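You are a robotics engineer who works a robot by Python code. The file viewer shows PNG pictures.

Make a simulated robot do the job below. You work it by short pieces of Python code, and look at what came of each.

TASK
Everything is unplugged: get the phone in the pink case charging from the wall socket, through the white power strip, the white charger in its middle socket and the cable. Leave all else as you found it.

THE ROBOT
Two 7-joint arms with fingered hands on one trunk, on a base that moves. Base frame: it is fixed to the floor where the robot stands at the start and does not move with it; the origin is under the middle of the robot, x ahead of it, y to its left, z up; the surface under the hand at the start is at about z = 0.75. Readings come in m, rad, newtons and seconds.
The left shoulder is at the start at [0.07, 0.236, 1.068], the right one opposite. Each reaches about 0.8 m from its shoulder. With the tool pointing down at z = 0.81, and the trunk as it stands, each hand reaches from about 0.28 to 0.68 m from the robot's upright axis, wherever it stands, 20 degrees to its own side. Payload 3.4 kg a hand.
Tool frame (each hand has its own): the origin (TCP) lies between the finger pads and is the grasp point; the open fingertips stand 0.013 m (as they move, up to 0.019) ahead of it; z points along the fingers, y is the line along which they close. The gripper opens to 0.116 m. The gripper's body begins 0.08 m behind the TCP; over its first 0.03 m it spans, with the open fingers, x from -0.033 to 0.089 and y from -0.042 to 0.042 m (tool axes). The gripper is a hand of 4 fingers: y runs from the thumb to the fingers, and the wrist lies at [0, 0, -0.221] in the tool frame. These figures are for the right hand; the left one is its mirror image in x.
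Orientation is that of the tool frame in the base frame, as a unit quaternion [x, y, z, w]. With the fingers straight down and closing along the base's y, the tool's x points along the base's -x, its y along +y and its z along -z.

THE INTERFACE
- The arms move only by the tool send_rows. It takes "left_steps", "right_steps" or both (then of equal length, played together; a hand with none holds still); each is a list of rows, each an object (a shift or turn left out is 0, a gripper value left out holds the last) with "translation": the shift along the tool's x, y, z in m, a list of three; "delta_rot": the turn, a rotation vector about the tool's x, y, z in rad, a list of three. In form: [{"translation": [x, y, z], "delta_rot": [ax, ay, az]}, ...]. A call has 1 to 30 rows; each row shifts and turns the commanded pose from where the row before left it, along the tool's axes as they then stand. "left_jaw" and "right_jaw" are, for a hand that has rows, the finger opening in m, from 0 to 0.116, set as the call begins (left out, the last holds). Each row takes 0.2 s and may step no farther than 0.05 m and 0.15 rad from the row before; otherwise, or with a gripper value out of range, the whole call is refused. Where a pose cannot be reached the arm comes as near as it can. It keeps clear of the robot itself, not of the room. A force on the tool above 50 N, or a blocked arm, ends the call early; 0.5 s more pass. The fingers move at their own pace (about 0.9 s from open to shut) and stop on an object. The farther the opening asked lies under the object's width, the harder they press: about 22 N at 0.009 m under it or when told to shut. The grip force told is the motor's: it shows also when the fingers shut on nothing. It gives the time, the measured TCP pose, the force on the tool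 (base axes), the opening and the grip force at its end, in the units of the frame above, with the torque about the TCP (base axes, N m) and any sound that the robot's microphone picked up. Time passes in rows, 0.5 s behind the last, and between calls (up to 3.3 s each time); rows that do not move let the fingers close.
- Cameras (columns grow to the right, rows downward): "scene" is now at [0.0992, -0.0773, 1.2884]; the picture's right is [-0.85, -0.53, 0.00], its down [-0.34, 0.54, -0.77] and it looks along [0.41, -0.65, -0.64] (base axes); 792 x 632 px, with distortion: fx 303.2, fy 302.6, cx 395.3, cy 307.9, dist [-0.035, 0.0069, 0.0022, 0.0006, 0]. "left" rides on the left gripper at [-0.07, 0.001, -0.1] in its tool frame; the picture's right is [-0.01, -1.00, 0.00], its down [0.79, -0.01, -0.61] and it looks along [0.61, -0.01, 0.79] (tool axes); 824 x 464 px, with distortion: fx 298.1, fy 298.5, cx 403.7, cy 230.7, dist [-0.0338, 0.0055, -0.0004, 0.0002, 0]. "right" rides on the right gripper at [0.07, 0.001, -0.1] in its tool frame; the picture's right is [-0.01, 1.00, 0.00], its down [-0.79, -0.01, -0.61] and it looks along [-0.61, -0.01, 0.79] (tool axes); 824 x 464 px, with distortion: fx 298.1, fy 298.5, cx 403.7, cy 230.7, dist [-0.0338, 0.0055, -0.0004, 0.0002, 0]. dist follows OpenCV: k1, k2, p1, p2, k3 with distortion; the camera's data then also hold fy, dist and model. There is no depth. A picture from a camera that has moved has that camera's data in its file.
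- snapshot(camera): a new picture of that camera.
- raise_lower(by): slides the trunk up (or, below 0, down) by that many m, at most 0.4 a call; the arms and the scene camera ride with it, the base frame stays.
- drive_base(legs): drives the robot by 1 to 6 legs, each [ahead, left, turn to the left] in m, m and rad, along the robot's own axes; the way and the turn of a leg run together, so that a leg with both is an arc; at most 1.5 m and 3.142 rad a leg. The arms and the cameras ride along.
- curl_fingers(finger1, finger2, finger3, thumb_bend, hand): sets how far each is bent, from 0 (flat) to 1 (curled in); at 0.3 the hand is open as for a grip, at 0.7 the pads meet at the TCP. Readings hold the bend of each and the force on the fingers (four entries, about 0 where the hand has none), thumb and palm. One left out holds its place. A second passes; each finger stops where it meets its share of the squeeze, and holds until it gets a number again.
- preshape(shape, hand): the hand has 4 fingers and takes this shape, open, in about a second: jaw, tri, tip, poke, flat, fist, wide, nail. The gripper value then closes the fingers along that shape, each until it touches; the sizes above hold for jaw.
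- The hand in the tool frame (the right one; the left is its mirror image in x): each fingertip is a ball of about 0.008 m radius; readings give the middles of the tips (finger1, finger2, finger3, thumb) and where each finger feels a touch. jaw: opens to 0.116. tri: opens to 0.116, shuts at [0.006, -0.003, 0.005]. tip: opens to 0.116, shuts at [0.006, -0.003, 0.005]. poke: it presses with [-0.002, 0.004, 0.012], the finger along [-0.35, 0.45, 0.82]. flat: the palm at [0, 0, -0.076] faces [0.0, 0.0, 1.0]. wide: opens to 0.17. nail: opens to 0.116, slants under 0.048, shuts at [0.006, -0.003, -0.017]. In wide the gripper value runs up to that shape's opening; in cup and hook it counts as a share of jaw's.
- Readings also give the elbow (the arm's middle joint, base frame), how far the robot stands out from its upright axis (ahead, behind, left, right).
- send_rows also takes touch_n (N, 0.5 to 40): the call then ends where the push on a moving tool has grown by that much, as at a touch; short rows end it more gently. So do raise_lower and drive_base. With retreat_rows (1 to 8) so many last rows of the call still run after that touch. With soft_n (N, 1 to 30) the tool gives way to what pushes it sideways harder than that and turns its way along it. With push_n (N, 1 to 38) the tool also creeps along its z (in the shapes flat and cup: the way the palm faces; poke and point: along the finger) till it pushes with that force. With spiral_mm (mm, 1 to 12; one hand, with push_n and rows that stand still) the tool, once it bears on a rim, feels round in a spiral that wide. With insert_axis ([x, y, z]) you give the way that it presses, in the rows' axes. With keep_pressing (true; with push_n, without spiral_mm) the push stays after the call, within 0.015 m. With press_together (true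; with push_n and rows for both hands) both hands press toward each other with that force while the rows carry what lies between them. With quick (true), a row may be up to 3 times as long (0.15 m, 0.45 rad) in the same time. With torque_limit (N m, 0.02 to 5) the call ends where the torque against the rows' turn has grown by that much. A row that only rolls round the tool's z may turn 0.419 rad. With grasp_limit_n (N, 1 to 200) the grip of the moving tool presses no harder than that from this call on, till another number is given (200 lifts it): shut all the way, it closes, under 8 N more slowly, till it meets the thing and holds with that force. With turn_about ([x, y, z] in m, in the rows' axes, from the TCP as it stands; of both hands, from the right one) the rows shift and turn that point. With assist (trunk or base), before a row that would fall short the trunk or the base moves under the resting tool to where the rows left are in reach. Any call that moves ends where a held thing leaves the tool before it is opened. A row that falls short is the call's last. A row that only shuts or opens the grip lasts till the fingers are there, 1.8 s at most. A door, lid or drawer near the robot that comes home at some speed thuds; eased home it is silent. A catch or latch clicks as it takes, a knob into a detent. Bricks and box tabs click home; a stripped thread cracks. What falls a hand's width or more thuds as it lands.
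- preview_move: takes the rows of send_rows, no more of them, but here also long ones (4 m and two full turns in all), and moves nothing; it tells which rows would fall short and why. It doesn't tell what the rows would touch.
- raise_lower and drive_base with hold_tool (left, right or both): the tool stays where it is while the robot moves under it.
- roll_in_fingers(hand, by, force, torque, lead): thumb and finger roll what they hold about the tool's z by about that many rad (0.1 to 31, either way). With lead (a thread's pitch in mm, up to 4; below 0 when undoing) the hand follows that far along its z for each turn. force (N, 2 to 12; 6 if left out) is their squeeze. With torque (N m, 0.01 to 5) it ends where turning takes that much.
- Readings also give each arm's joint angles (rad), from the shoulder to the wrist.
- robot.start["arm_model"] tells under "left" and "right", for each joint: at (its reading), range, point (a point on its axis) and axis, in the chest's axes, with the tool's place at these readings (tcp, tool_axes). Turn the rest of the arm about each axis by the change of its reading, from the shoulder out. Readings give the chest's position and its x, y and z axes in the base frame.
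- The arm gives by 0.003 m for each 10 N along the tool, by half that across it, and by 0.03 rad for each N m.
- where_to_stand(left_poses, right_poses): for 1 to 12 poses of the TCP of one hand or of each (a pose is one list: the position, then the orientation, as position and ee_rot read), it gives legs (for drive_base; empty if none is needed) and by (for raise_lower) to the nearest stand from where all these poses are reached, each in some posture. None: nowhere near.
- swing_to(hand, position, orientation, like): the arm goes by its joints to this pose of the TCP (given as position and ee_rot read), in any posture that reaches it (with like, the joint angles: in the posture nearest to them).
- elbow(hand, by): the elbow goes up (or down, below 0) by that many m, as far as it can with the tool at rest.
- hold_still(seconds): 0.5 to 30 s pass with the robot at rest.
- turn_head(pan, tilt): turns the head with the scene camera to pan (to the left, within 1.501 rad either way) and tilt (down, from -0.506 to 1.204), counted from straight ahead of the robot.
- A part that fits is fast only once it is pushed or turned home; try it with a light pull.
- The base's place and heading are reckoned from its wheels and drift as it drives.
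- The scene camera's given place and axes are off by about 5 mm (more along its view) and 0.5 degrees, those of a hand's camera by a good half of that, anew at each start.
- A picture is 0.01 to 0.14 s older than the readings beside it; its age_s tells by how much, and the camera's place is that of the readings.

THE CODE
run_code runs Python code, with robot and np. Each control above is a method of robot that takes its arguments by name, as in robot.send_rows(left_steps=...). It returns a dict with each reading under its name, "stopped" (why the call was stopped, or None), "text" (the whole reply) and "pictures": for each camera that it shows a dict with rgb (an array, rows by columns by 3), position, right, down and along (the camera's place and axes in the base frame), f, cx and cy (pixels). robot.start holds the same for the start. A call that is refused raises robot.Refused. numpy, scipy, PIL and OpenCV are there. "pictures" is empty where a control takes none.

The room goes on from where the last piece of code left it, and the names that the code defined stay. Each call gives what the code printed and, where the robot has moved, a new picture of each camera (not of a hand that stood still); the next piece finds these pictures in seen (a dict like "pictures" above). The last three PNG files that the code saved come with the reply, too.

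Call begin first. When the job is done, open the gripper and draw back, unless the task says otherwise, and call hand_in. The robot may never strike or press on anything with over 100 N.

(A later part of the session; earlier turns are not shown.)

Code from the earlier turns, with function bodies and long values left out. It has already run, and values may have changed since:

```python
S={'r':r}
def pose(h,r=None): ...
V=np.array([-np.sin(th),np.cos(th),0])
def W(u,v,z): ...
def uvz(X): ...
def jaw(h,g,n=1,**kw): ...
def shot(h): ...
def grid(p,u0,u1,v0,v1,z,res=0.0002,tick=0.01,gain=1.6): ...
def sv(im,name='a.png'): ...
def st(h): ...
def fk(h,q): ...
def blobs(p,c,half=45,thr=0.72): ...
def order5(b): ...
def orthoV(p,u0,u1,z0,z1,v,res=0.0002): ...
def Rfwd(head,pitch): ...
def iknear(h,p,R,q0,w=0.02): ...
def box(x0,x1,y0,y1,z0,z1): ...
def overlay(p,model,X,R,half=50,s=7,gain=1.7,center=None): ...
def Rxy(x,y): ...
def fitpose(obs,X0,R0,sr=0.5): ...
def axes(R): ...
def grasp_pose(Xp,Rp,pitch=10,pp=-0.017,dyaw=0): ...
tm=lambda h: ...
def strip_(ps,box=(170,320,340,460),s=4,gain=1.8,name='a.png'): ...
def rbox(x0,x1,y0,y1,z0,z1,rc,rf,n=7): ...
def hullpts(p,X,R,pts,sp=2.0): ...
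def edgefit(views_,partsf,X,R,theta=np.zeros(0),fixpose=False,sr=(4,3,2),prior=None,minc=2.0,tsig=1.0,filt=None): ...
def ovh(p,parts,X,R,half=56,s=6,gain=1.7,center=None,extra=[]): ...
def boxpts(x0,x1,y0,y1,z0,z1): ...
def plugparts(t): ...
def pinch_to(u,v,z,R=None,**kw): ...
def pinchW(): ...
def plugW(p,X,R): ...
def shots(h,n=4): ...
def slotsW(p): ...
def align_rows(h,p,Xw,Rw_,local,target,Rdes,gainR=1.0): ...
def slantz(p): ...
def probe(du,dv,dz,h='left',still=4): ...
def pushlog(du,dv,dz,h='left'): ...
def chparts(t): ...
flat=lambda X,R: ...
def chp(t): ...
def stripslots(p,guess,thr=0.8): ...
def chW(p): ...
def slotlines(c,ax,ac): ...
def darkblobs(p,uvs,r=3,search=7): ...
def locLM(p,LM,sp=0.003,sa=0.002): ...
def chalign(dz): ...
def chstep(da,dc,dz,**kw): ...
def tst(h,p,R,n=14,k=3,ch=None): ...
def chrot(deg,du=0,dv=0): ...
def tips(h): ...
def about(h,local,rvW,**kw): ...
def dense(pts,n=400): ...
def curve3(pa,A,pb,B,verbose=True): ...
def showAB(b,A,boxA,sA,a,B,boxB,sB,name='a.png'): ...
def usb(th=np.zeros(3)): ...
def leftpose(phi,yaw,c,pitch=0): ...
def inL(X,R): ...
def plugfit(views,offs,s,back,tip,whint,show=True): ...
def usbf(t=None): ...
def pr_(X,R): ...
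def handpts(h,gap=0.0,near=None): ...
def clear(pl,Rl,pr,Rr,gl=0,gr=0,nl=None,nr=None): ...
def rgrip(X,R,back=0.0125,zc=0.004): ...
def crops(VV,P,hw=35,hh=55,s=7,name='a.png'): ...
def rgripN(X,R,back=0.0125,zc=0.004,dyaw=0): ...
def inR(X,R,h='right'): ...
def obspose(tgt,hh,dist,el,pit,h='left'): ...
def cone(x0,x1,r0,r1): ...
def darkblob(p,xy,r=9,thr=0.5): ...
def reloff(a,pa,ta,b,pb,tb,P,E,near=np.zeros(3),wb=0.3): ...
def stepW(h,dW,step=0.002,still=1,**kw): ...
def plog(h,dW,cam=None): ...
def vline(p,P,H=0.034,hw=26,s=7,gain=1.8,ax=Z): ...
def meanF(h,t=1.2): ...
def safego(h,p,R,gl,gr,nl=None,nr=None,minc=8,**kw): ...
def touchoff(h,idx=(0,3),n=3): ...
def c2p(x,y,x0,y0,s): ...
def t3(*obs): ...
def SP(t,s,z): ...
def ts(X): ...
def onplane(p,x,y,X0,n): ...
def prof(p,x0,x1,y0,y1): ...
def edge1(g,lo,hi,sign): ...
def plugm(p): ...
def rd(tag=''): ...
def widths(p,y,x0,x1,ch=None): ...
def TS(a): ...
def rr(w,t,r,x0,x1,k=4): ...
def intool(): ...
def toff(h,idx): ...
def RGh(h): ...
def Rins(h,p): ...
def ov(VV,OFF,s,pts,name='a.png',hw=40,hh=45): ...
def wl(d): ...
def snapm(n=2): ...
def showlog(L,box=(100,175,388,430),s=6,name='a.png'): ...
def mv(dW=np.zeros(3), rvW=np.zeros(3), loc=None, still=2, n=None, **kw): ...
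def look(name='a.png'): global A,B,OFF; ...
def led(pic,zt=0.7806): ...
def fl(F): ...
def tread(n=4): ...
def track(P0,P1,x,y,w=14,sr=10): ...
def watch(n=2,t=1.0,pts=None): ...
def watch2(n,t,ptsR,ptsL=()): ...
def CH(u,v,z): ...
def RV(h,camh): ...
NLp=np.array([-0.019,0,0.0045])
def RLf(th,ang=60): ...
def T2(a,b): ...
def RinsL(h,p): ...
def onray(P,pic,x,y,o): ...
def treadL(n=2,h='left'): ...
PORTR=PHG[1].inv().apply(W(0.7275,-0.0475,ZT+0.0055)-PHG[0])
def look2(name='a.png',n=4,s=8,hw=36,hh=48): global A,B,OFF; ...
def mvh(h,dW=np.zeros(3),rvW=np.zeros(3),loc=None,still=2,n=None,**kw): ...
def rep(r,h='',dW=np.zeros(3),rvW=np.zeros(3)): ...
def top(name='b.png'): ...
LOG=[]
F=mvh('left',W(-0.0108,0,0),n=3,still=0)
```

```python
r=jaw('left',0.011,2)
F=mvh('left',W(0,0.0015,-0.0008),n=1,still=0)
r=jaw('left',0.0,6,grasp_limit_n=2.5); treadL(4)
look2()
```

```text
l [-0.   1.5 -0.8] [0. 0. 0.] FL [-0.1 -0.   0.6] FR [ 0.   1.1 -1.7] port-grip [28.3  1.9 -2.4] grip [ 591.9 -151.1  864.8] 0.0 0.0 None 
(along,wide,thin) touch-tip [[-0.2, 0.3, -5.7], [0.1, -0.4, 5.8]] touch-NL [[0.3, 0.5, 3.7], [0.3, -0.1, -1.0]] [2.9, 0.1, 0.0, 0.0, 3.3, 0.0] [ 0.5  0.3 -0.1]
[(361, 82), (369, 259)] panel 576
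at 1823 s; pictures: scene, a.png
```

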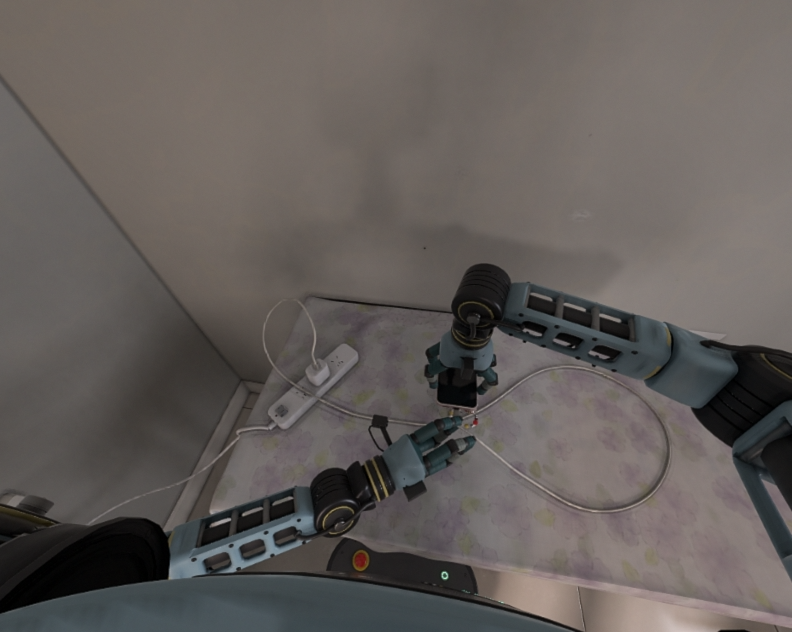

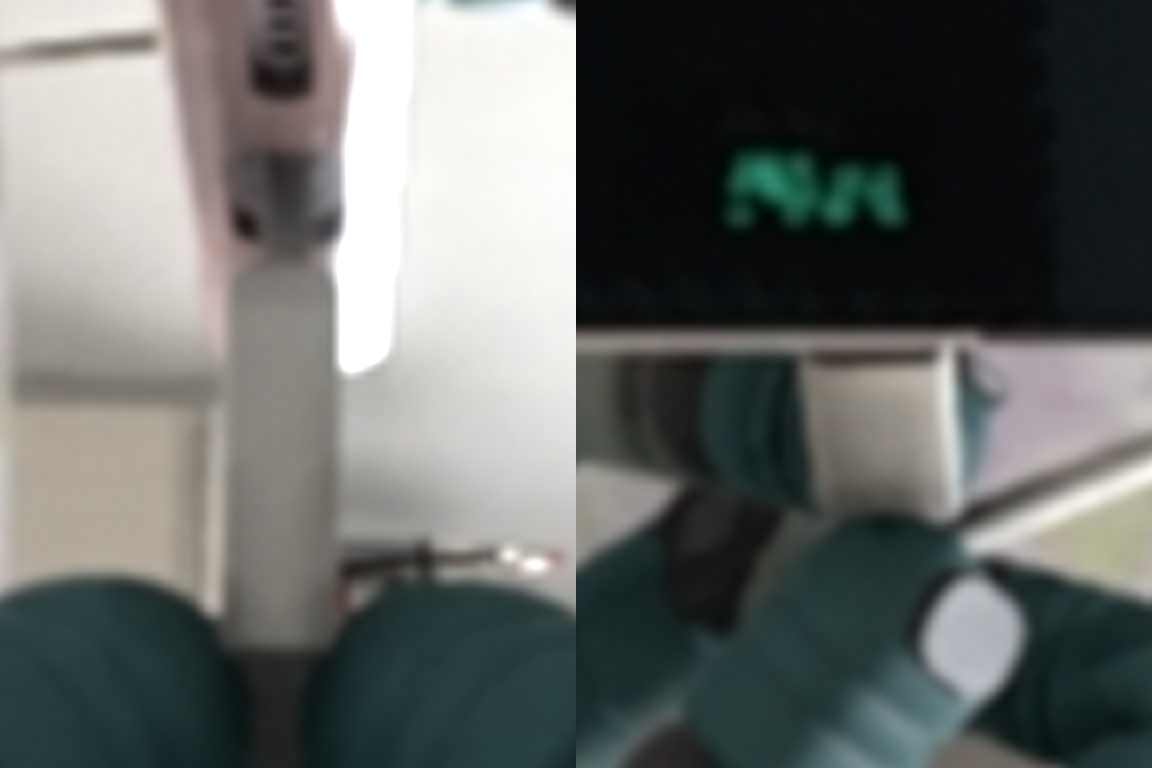

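```python
r=jaw('left',0.0,2,grasp_limit_n=200)
F=mvh('left',W(0.008,0.0014,0),n=3,still=0); treadL(1)
look2()
```

```text
l [8.  1.4 0. ] [0. 0. 0.] FL [-10.9  -1.   -0.9] FR [10.8  0.3 -2.2] port-grip [26.2 -1.1 -3.4] grip [ 596.7 -148.8  866.1] 23.4 22.8 None 
(along,wide,thin) touch-tip [[-0.2, -0.3, -4.8], [1.1, 0.5, 4.8]] touch-NL [[0.1, 0.2, 4.5], [-0.8, -0.4, 0.0]] [23.3, 0.0, 0.0, 0.1, 22.8, 0.1] [-10.4  -0.7  -0.2]
[(367, 80), (367, 258)] panel 576
at 1826 s; pictures: scene, left, a.png
```

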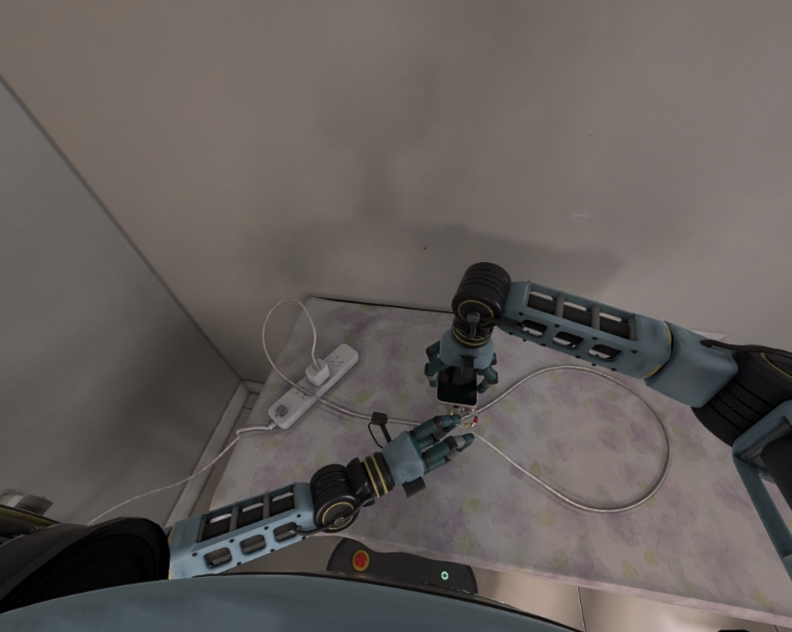

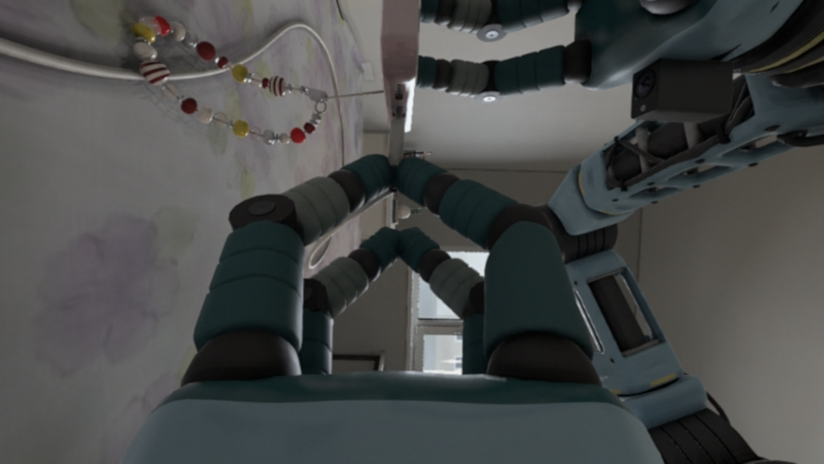

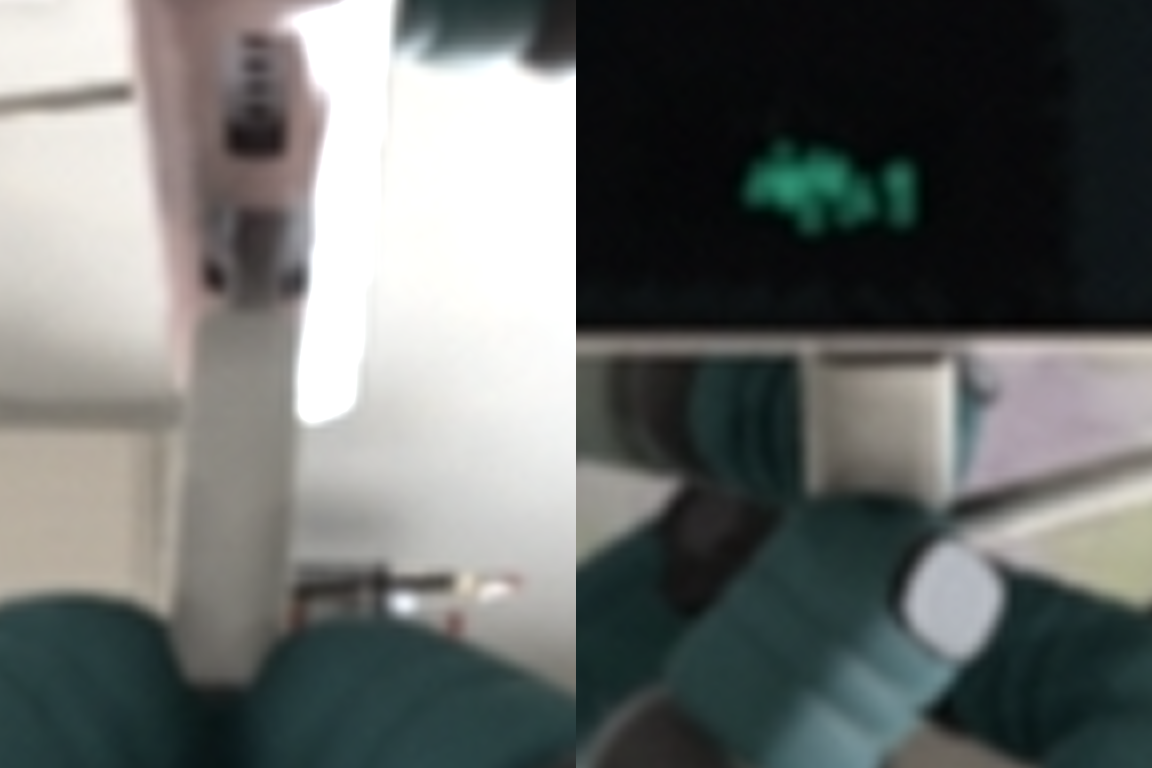

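```python
LOG=[]
F=mvh('left',W(0.003,0,0.0013),n=1,still=0); LOG.append(shot('left')); Fp=-F[0]
for i in range(5):
    F=mvh('left',W(0.003,0.0001,0.0001),n=1,still=0); LOG.append(shot('left'))
    if S['r'].get('heard') or -F[0]<Fp-1.5 or -F[0]>27 or abs(F[1])>5 or abs(F[2])>5: break
    Fp=-F[0]
Fx=-F[0]
F=mvh('left',W(-max(0,(Fx-5))/1.4*0.001,0,0),n=3,still=1); LOG.append(shot('left'))
showlog(LOG,box=(80,185,378,414),s=5,name='b.png'); look2()
```

```text
l [3.  0.  1.3] [0. 0. 0.] FL [-12.6  -0.1  -0.3] FR [14.  -0.7 -1. ] port-grip [23.7  0.8 -0.2] grip [ 599.7 -149.9  864.6] 24.8 23.5 None 
l [3.  0.1 0.1] [0. 0. 0.] FL [-19.3  -1.2  -0.5] FR [18.3  1.  -0.2] port-grip [24.1 -0.5 -2. ] grip [ 601.6 -148.8  866. ] 26.4 25.1 None 
l [3.  0.1 0.1] [0. 0. 0.] FL [-22.1   0.4  -1.5] FR [22.6 -0.1 -0.4] port-grip [25.1 -0.5 -1.4] grip [ 602.7 -149.3  864.4] 27.5 26.5 None 
l [3.  0.1 0.1] [0. 0. 0.] FL [-25.7   0.3  -0.4] FR [25.3  0.5 -0.3] port-grip [23.  -1.5 -0.3] grip [ 605.4 -147.5  864.8] 28.0 27.6 None 
l [3.  0.1 0.1] [0. 0. 0.] FL [-8.2 -0.7 -0.5] FR [ 8.6 -1.  -1.9] port-grip [ 9.9 -0.8 -3.2] grip [ 613.8 -149.2  866.6] 20.5 20.5 None 
l [-2.3 -0.   0. ] [0. 0. 0.] FL [-6.3 -0.4  0.3] FR [ 6.1  0.5 -2.1] port-grip [10.1 -2.1 -2.3] grip [ 611.8 -147.6  866. ] 20.4 20.5 None 
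[(365, 82), (364, 236)] panel 576
at 1831 s; pictures: scene, left, b.png, a.png
```

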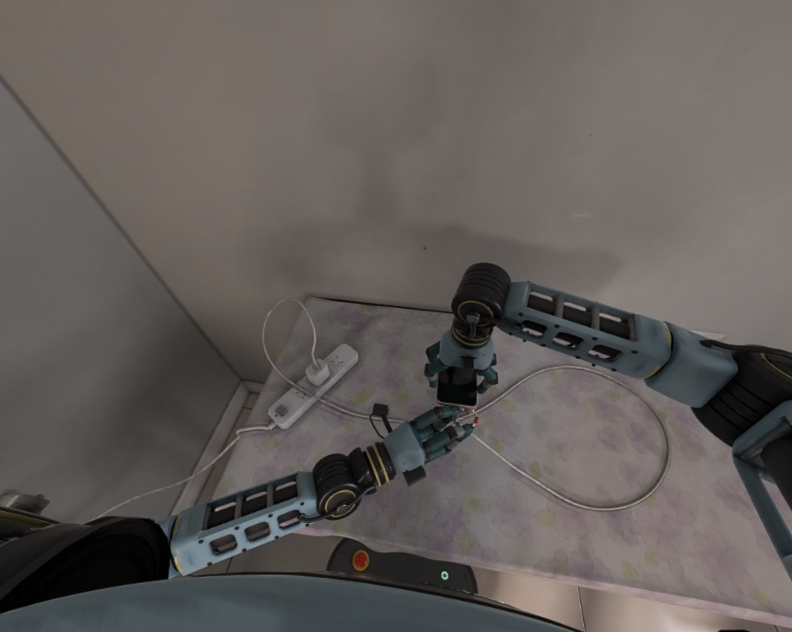

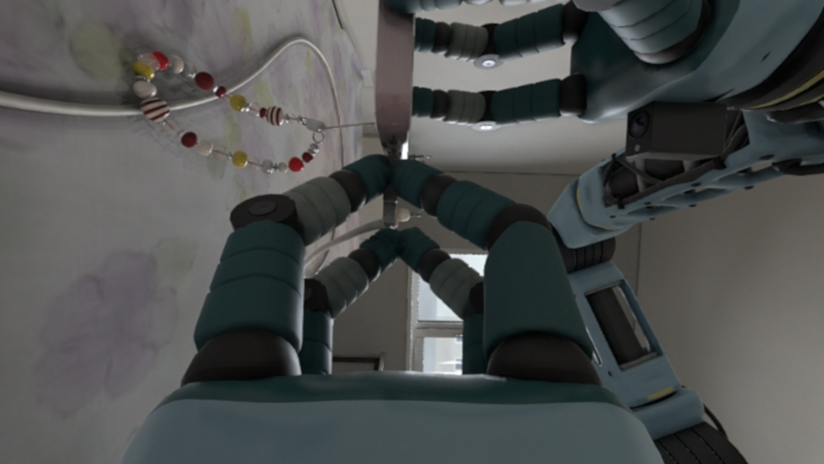

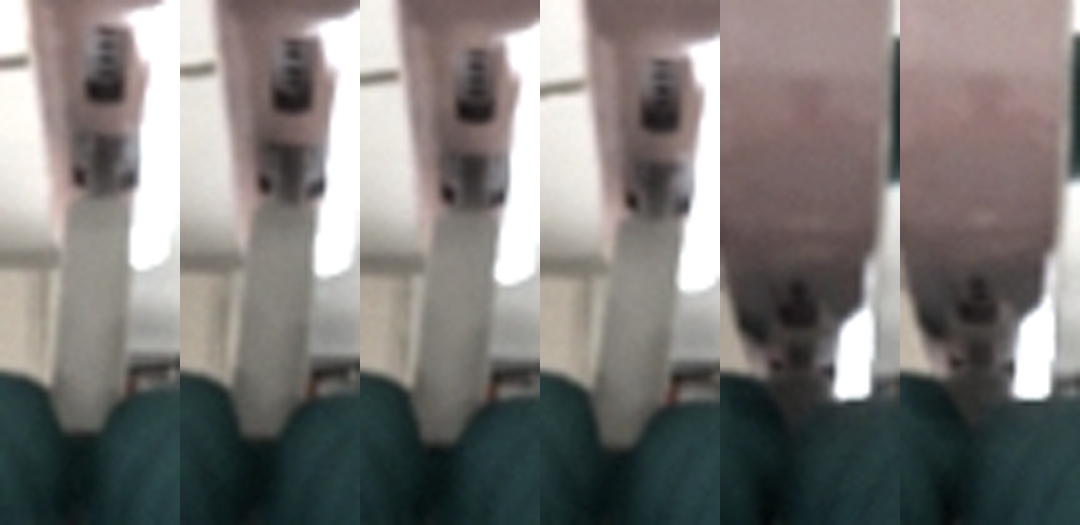

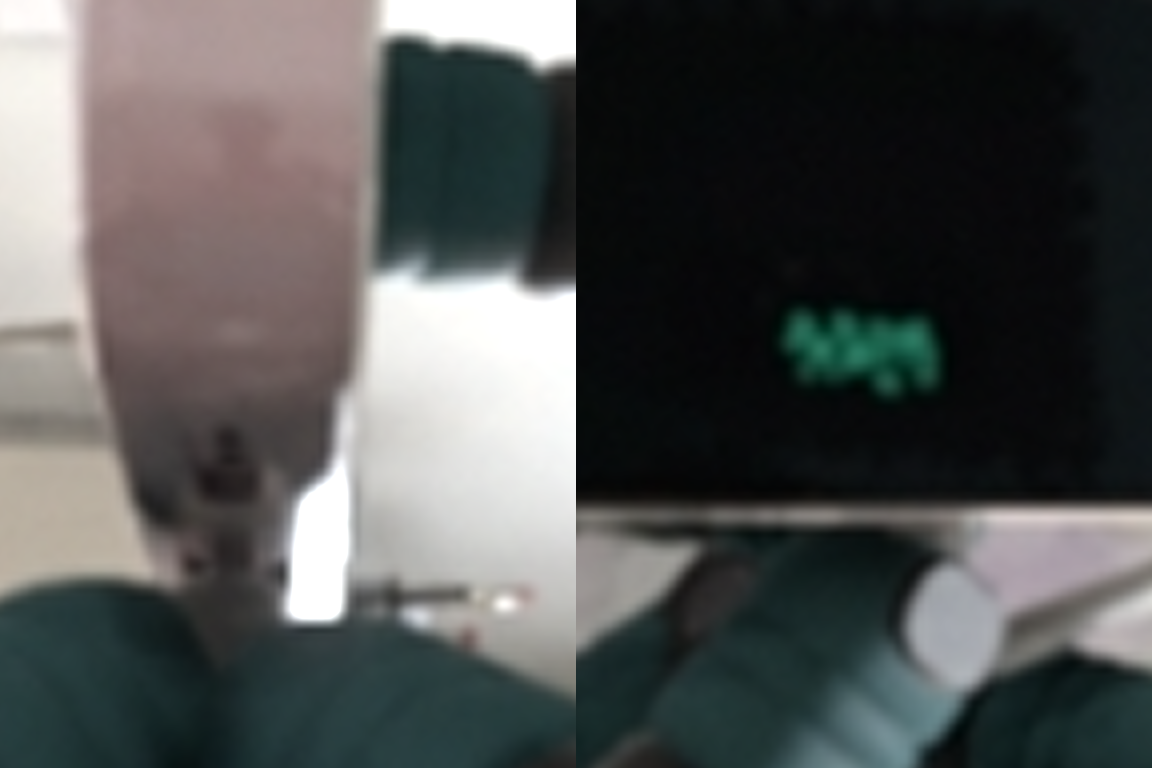

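```python
r=jaw('left',0.016,2)
pl,Rl=pose('left'); pr,Rr=pose('right'); d=uvz(pr+Rr.apply(PORTR)-pl-Rl.apply(NLp)); print(d)
F=mvh('left',W(d[0]-0.0278,d[1]-0.001,d[2]+0.0016),n=4,still=1)
look2(n=5)
st('right')
```

```text
[ 0.006   0.0005 -0.0059]
l [-21.8  -0.5  -4.3] [0. 0. 0.] FL [ 1.1 -0.2  0.6] FR [-0.6  0.4 -2.2] port-grip [28.4  0.5 -0.5] grip [ 591.4 -149.5  863. ] 0.1 0.0 None 
[(365, 85), (368, 257)] panel 576
right uvz=[ 674.5 -149.4  870.8] F=[-0.6  0.4 -2.2] T=[0.02 0.05 0.01] gap=0.0679 gf=18.9 ff=[20.4, 19.6, 19.4, 0.1, 20.5, 0.0] stop=None
     right_touch : [[0.0189, 0.0392, 0.0056], [-0.0194, 0.038, 0.0047], [-0.0193, -0.0373, 0.0057], [0.0189, -0.037, 0.0041]]
     stops so far : 1, the hardest at 53 N
at 1834 s; pictures: scene, left, a.png
```

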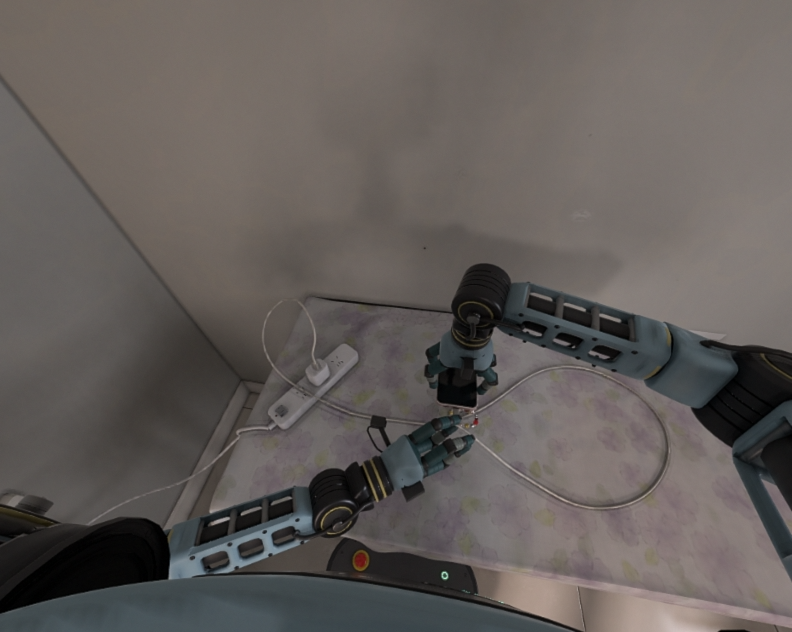

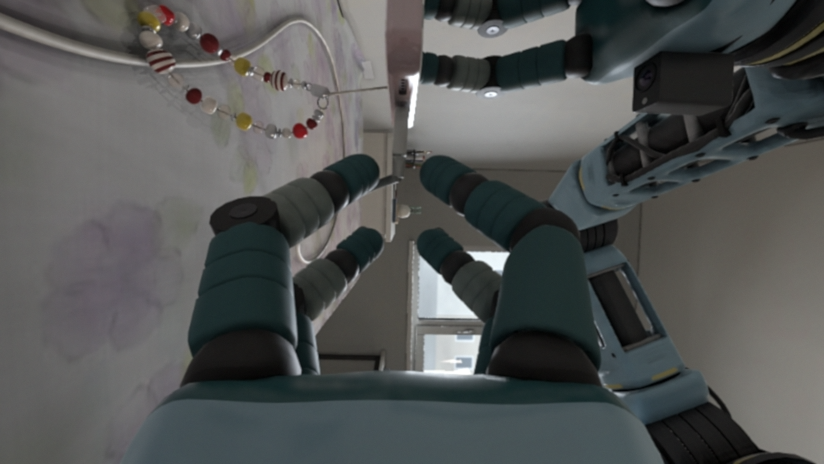

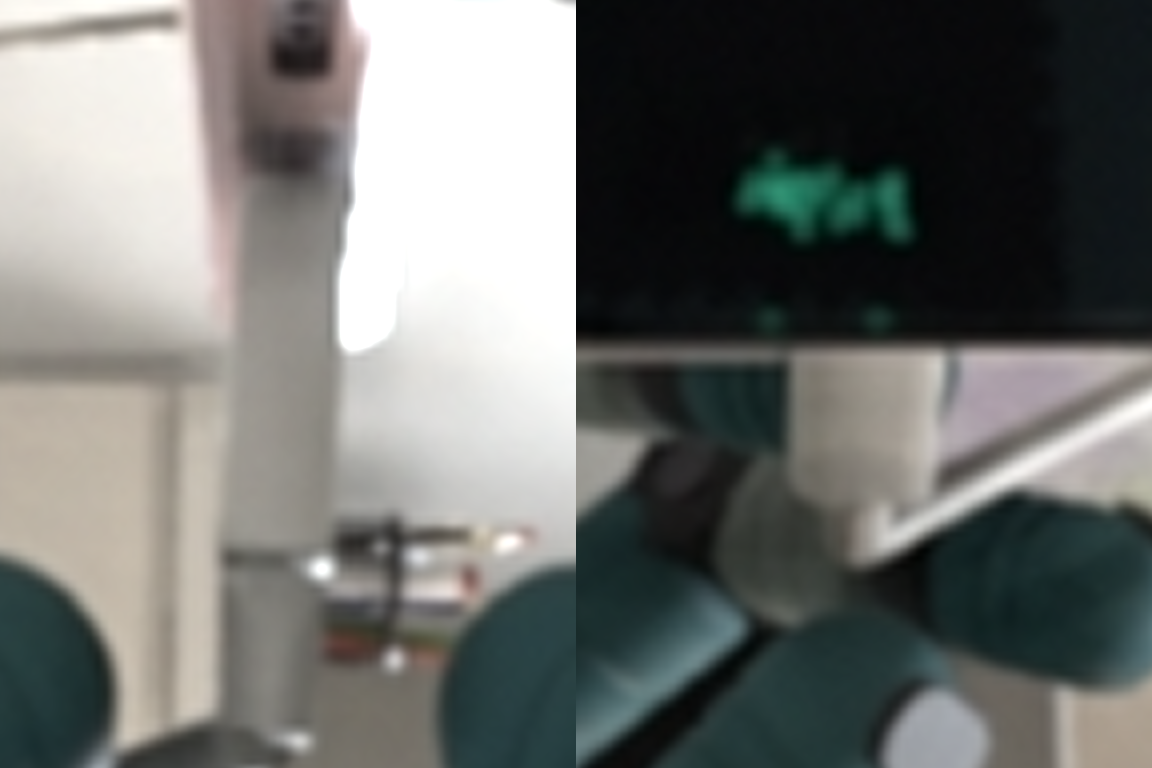

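```python
B=shots('right',8)
pr,Rr=pose('right'); Pq=pr+Rr.apply(PORTR); q=uvz(Pq); print(q)
g1=grid(B,q[0]-0.035,q[0]+0.03,q[1]-0.045,q[1]+0.045,q[2]+0.004,res=0.00008,tick=0.01,gain=2.4); sv(g1,'a.png')
row=B['rgb'][285].mean(1); print(np.round(row[328:342]),np.round(row[470:484]))
```

```text
[ 0.6198 -0.1489  0.8624]
[82. 82. 82. 82. 81. 82. 81. 70. 43. 13.  2.  4.  5.  5.] [  3.   2.   3.  20.  54.  88. 102.  92.  82.  83.  90. 101. 113. 125.]
at 1834 s; pictures: a.png
```

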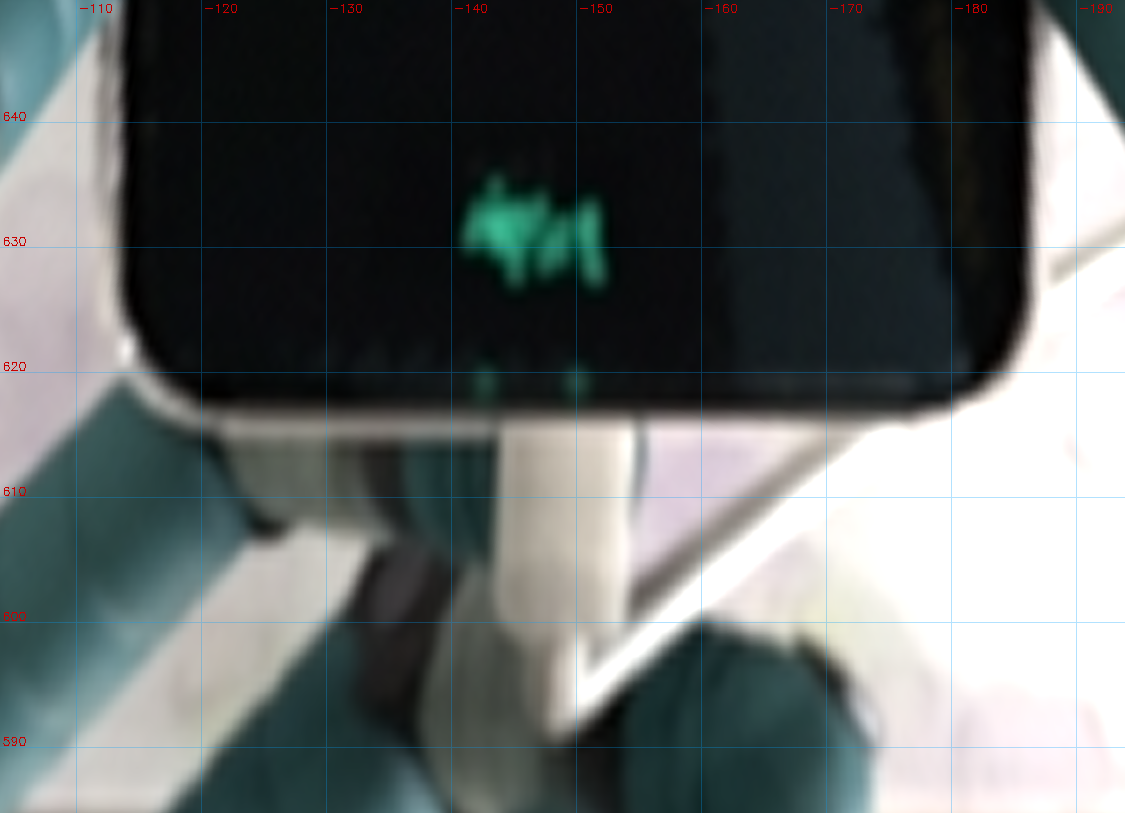

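```python
F=mvh('left',W(0.0033,0.0015,0),rvW=V*np.radians(4.0),n=3,still=0)
r=jaw('left',0.0,7,grasp_limit_n=2.5); treadL(4)
look2(hh=56,s=7,hw=40)
```

```text
l [3.3 1.5 0. ] [-0.  4.  0.] FL [-0.1 -0.2  0.4] FR [-0.1  0.5 -1.5] port-grip [24.8 -1.3 -1.3] grip [ 595.  -147.7  863.7] 0.0 0.1 None 
(along,wide,thin) touch-tip [[-2.4, 0.7, -6.8], [1.2, -0.4, 5.9]] touch-NL [[-1.6, 1.5, 1.8], [1.7, 0.7, -3.1]] [2.3, 0.1, 0.0, 0.0, 2.8, 0.0] [-0.4  0.3 -0.2]
[(363, 75), (361, 246)] panel 560
at 1841 s; pictures: scene, left, a.png
```

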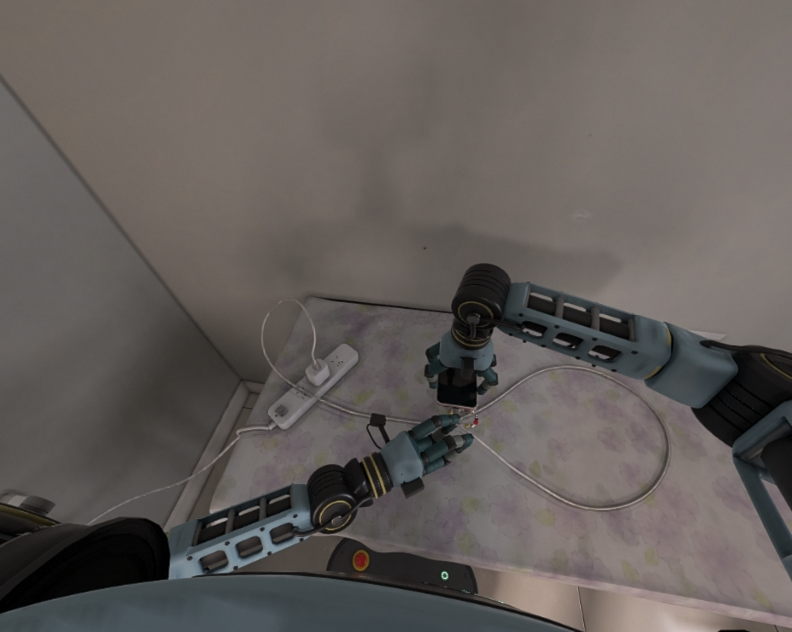

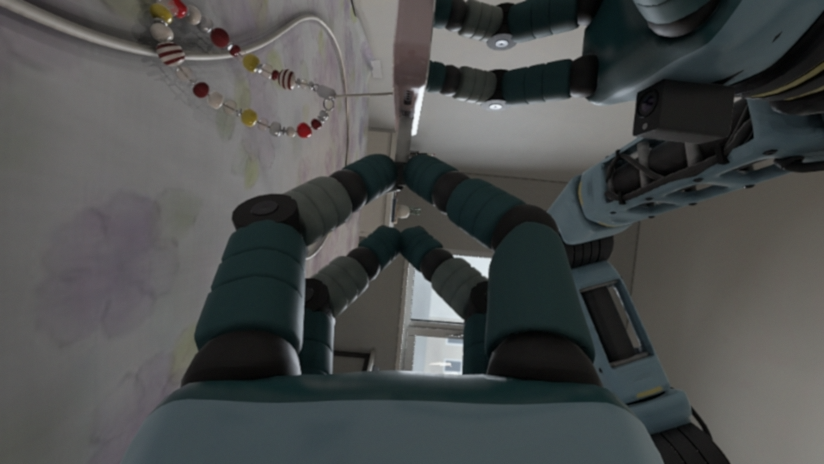

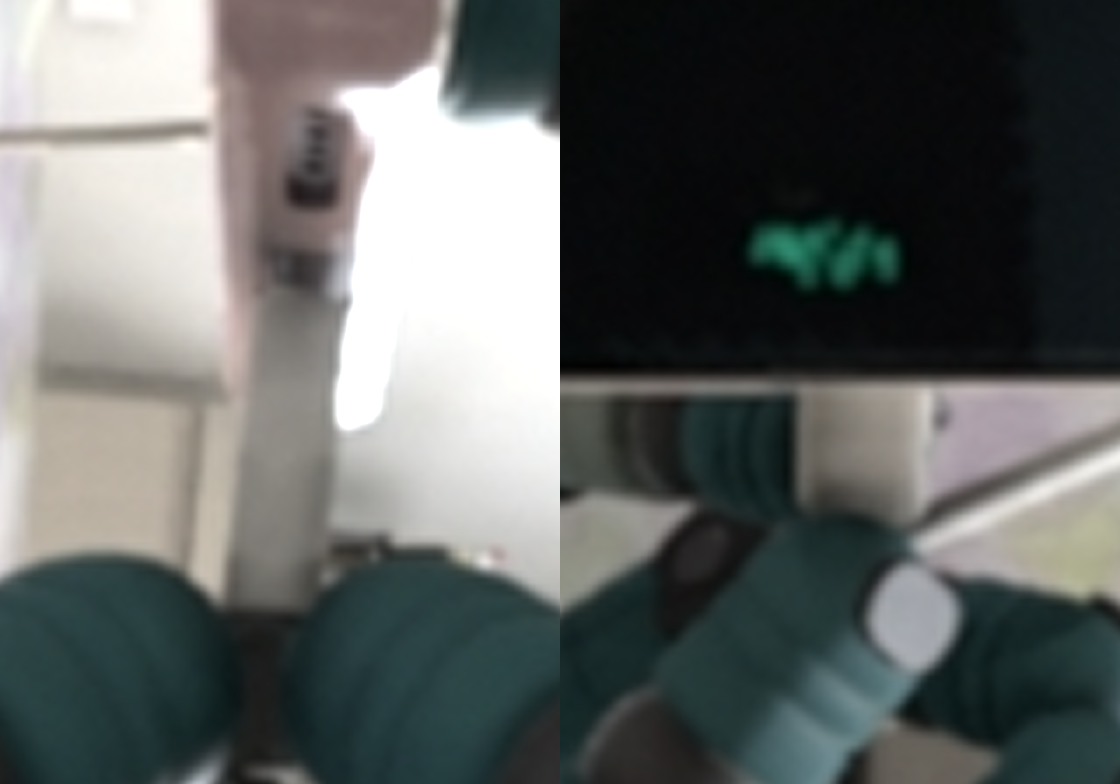

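```python
r=jaw('left',0.011,2)
F=mvh('left',W(0.0003,-0.0013,0.0004),n=1,still=0)
r=jaw('left',0.0,6,grasp_limit_n=2.5); treadL(3)
look2(hh=56,s=7,hw=40,name='b.png')
r=jaw('left',0.0,2,grasp_limit_n=200); treadL(2)
look2(hh=56,s=7,hw=40)
```

```text
l [ 0.3 -1.3  0.4] [0. 0. 0.] FL [ 0.1 -0.1 -0.1] FR [ 0.1  0.1 -2.1] port-grip [24.5  1.2 -1.4] grip [ 595.3 -150.1  863.8] 0.0 0.1 None 
(along,wide,thin) touch-tip [[-0.2, -1.5, -6.9], [1.7, 0.2, 6.2]] touch-NL [[-0.4, -0.4, 1.8], [1.0, -0.4, -2.9]] [1.9, 0.1, 0.1, 0.0, 2.1, 0.0] [-0.   0.1  0.1]
[(364, 73), (365, 245)] panel 560
(along,wide,thin) touch-tip [[-1.2, -0.9, -3.8], [1.8, -1.5, 4.0]] touch-NL [[-0.9, -1.1, 3.5], [0.5, -1.7, -3.4]] [17.2, 0.0, 0.1, 0.0, 18.1, 0.0] [ 0.1 -1.9  0.2]
[(364, 73), (364, 245)] panel 560
at 1851 s; pictures: scene, b.png, a.png
```

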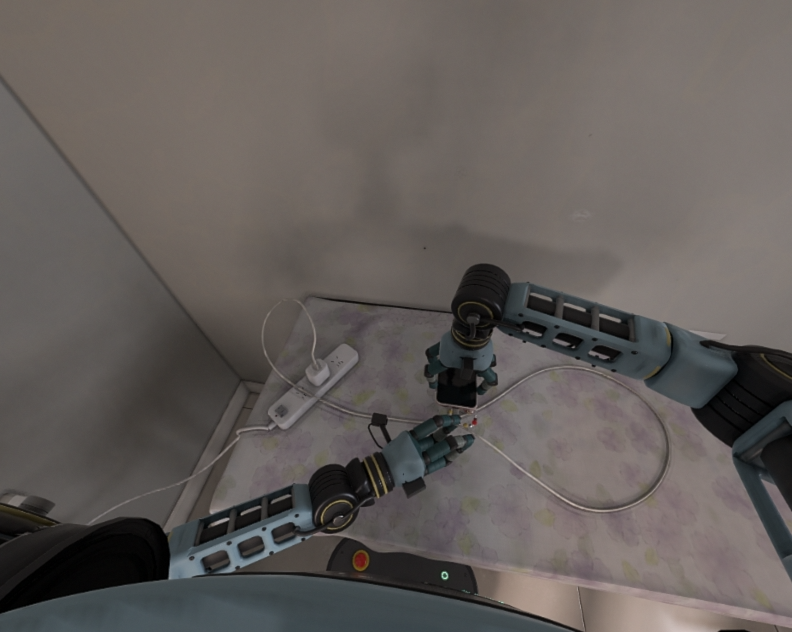

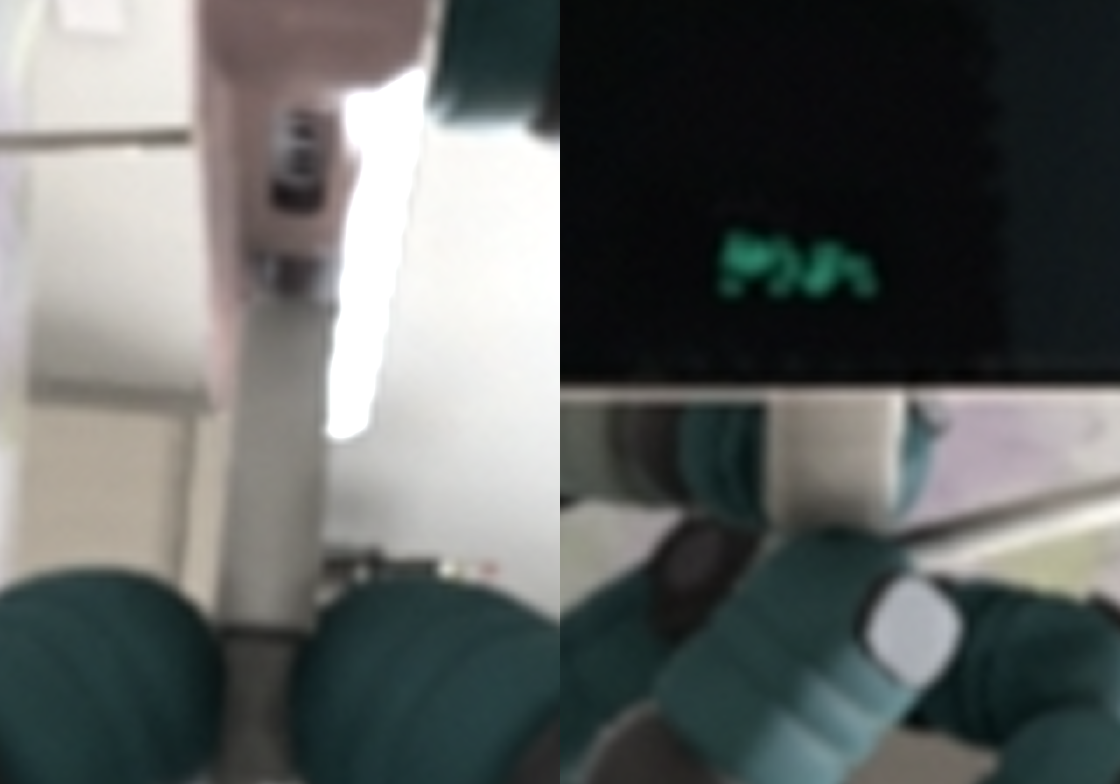

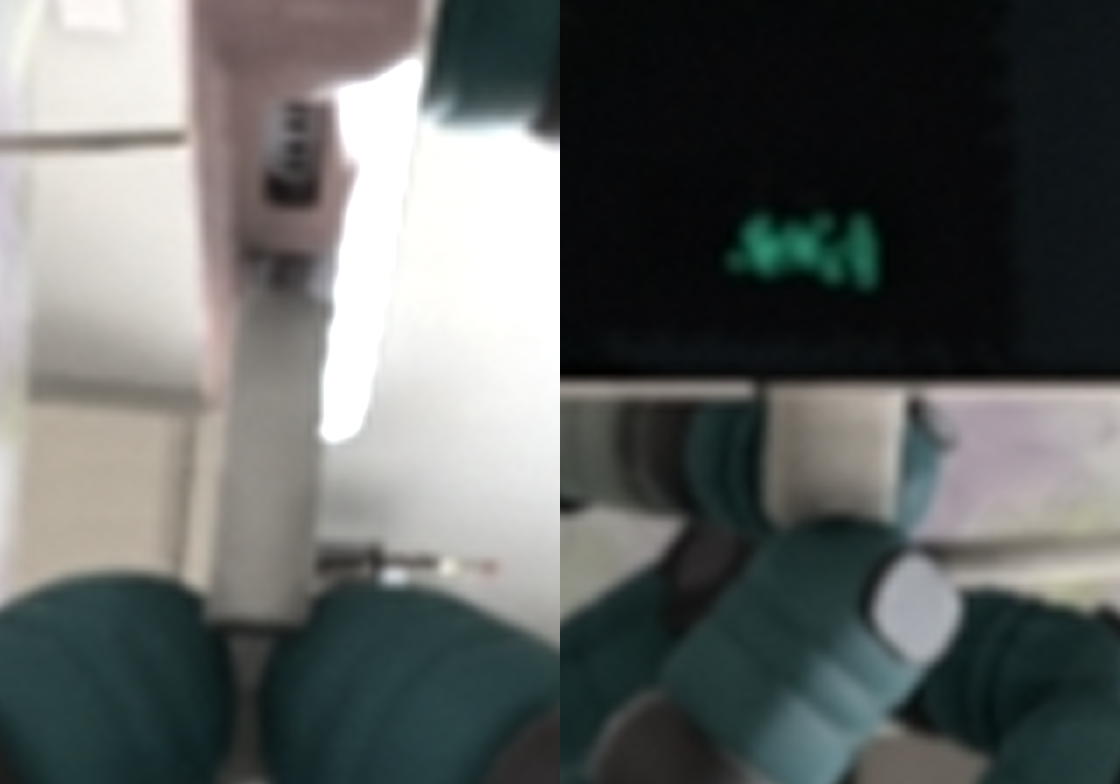

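```python
r=jaw('left',0.011,2)
F=mvh('left',W(0.0,0.0009,0.0004),n=1,still=0)
r=jaw('left',0.0,6,grasp_limit_n=2.5); treadL(3)
r=jaw('left',0.0,2,grasp_limit_n=200); treadL(3)
look2(hh=56,s=7,hw=40)
```

```text
l [-0.   0.9  0.4] [0. 0. 0.] FL [ 1.  -0.2  0.3] FR [-0.1 -0.1 -2.5] port-grip [24.4 -1.4 -0.6] grip [ 595.3 -147.4  863.2] 0.1 0.0 None 
(along,wide,thin) touch-tip [[-0.8, 0.1, -5.8], [1.3, 0.2, 5.7]] touch-NL [[-0.3, 0.7, 3.2], [0.6, 1.5, -2.5]] [2.9, 0.1, 0.0, 0.1, 3.6, 0.0] [-0.1  0.1  0.2]
(along,wide,thin) touch-tip [[-1.6, 0.1, -5.2], [1.3, 1.2, 4.3]] touch-NL [[-0.9, 0.9, 2.9], [0.1, 0.7, -2.6]] [19.4, 0.1, 0.1, 0.1, 20.3, 0.1] [-0.1 -0.5  0.4]
[(359, 71), (359, 243)] panel 560
at 1861 s; pictures: scene, a.png
```

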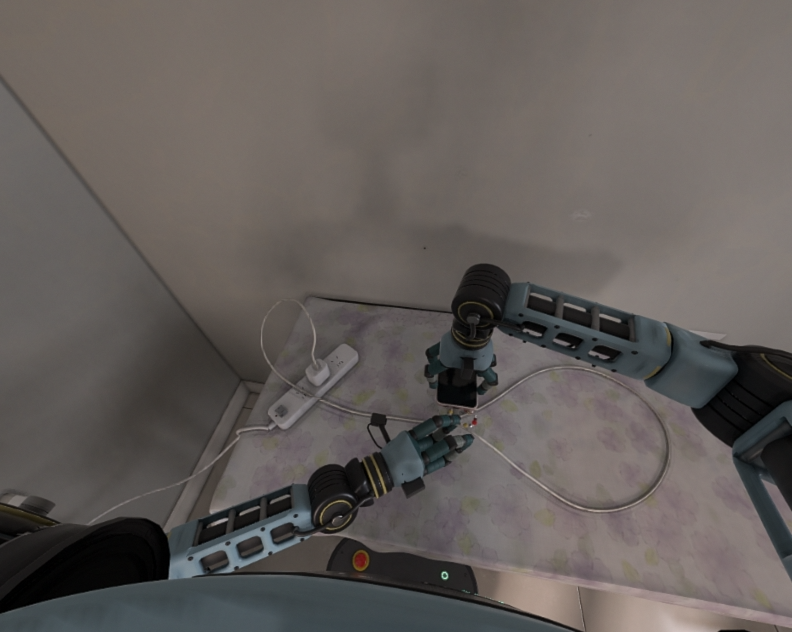

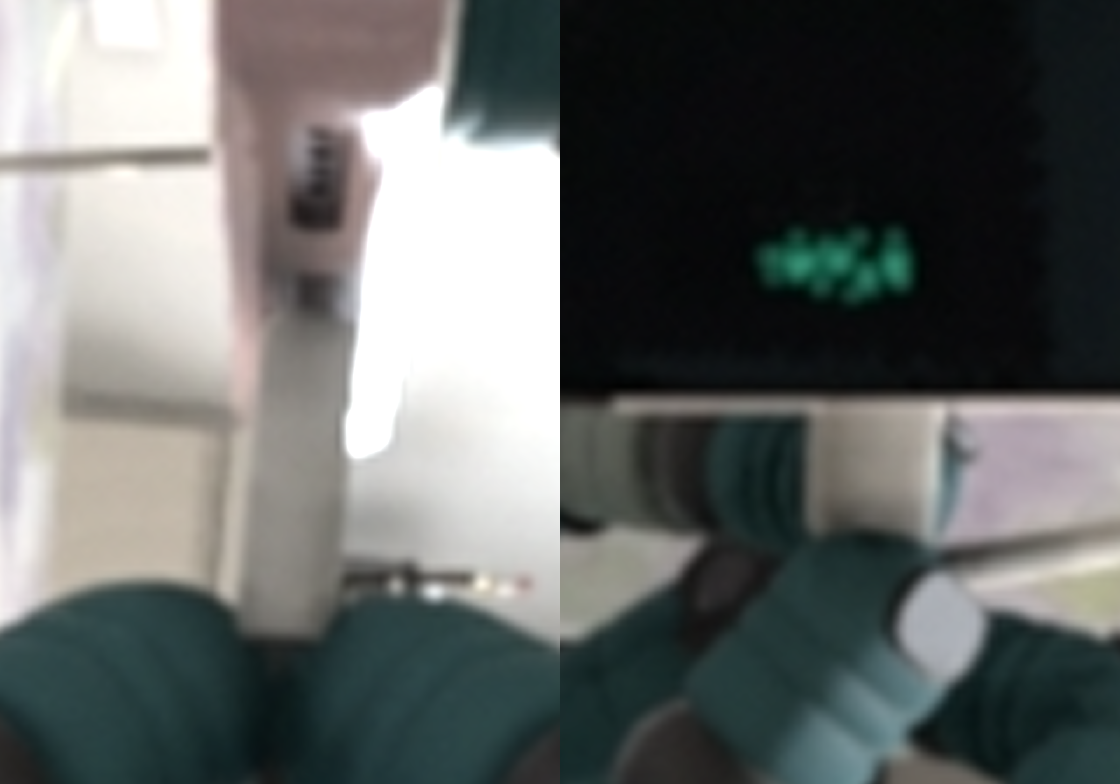

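```python
import inspect
look2('a.png'); treadL(2)
```

```text
[(363, 79), (363, 251)] panel 576
(along,wide,thin) touch-tip [[-1.3, 0.4, -5.6], [1.5, 1.1, 5.1]] touch-NL [[-0.6, 1.3, 2.4], [0.3, 0.7, -1.8]] [19.5, 0.0, 0.1, 0.1, 20.2, 0.0] [0.2 0.  0.6]
at 1863 s; pictures: scene, a.png
```

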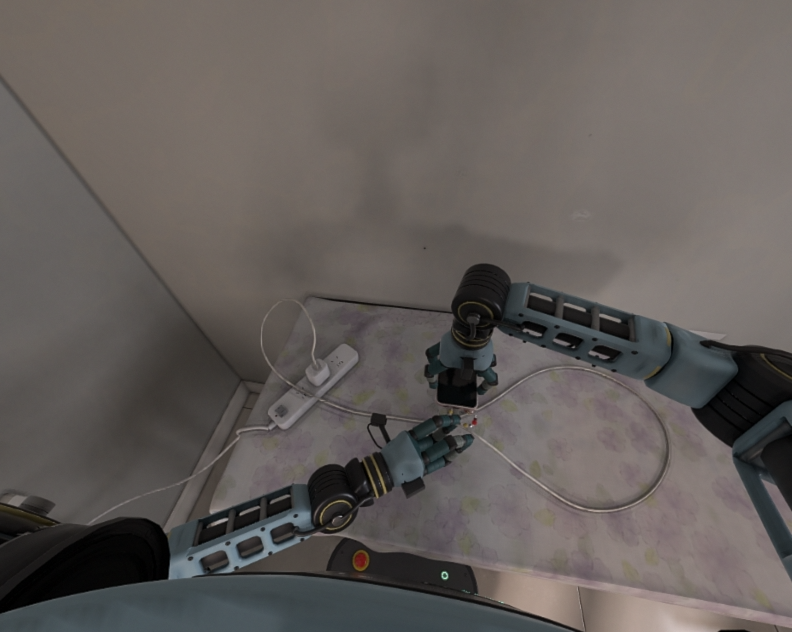

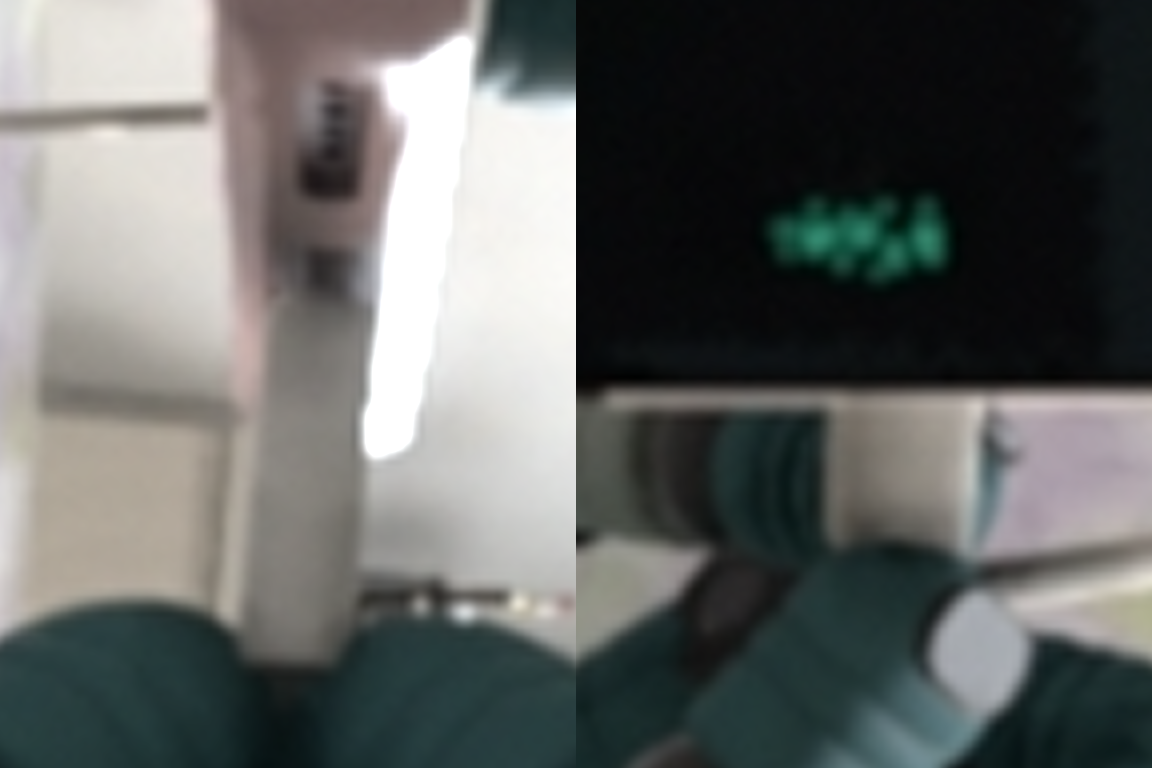

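```python
LOG=[]
def pushstep(d,dv=0,dz=0):
    F=mvh('left',W(d,dv,dz),n=1,still=0)
    r=S['r']; t=r.get('left_touch'); ft=r['left_fingertips']
    M=np.array([[-0.866,0,0.5],[0.5,0,0.866],[0,1,0]])
    if t and t[0] is not None and t[3] is not None:
        print('   touch-tip',np.round((np.array([t[0],t[3]])-np.array([ft[0],ft[3]]))@M.T*1000,1).tolist(),'tips',np.round((np.array([ft[0],ft[3]])-NLp)@M.T*1000,1).tolist())
    else: print('   no touch')
    LOG.append((shot('left'),shot('right')))
    return F,r.get('heard')
F,h_=pushstep(0.007,-0.0001)
for i in range(2):
    if h_ or -F[0]>17: break
    F,h_=pushstep(0.003,-0.0001)
look2('a.png',n=2)
```

```text
l [ 7.  -0.1  0. ] [0. 0. 0.] FL [-7.7  0.   0.9] FR [ 8.1  0.4 -2.9] port-grip [22.9 -1.6  0.2] grip [ 599.3 -148.   862.1] 21.6 22.5 None 
   touch-tip [[-0.5, -1.0, -5.4], [1.4, 0.5, 3.9]] tips [[0.7, 0.9, 8.1], [-1.2, -0.3, -6.3]]
l [ 3.  -0.1  0. ] [0. 0. 0.] FL [-12.8  -0.6   0.6] FR [12.4  0.4 -2.9] port-grip [21.7 -0.9  0.3] grip [ 601.4 -148.4  862.4] 23.1 24.0 None 
   touch-tip [[0.2, -0.4, -4.5], [0.7, 1.2, 4.7]] tips [[0.7, 0.9, 8.1], [-1.6, 0.2, -6.3]]
l [ 3.  -0.1  0. ] [0. 0. 0.] FL [-14.7   1.   -0.4] FR [15.8 -0.7 -2.4] port-grip [20.8 -1.5  1.2] grip [ 603.3 -148.2  862.9] 25.0 25.4 None snap
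   touch-tip [[0.6, 0.2, -5.3], [0.7, 1.0, 4.6]] tips [[0.7, 0.9, 8.1], [-1.6, 0.2, -6.3]]
[(365, 82), (364, 247)] panel 576
at 1866 s; pictures: scene, right, left, a.png
```

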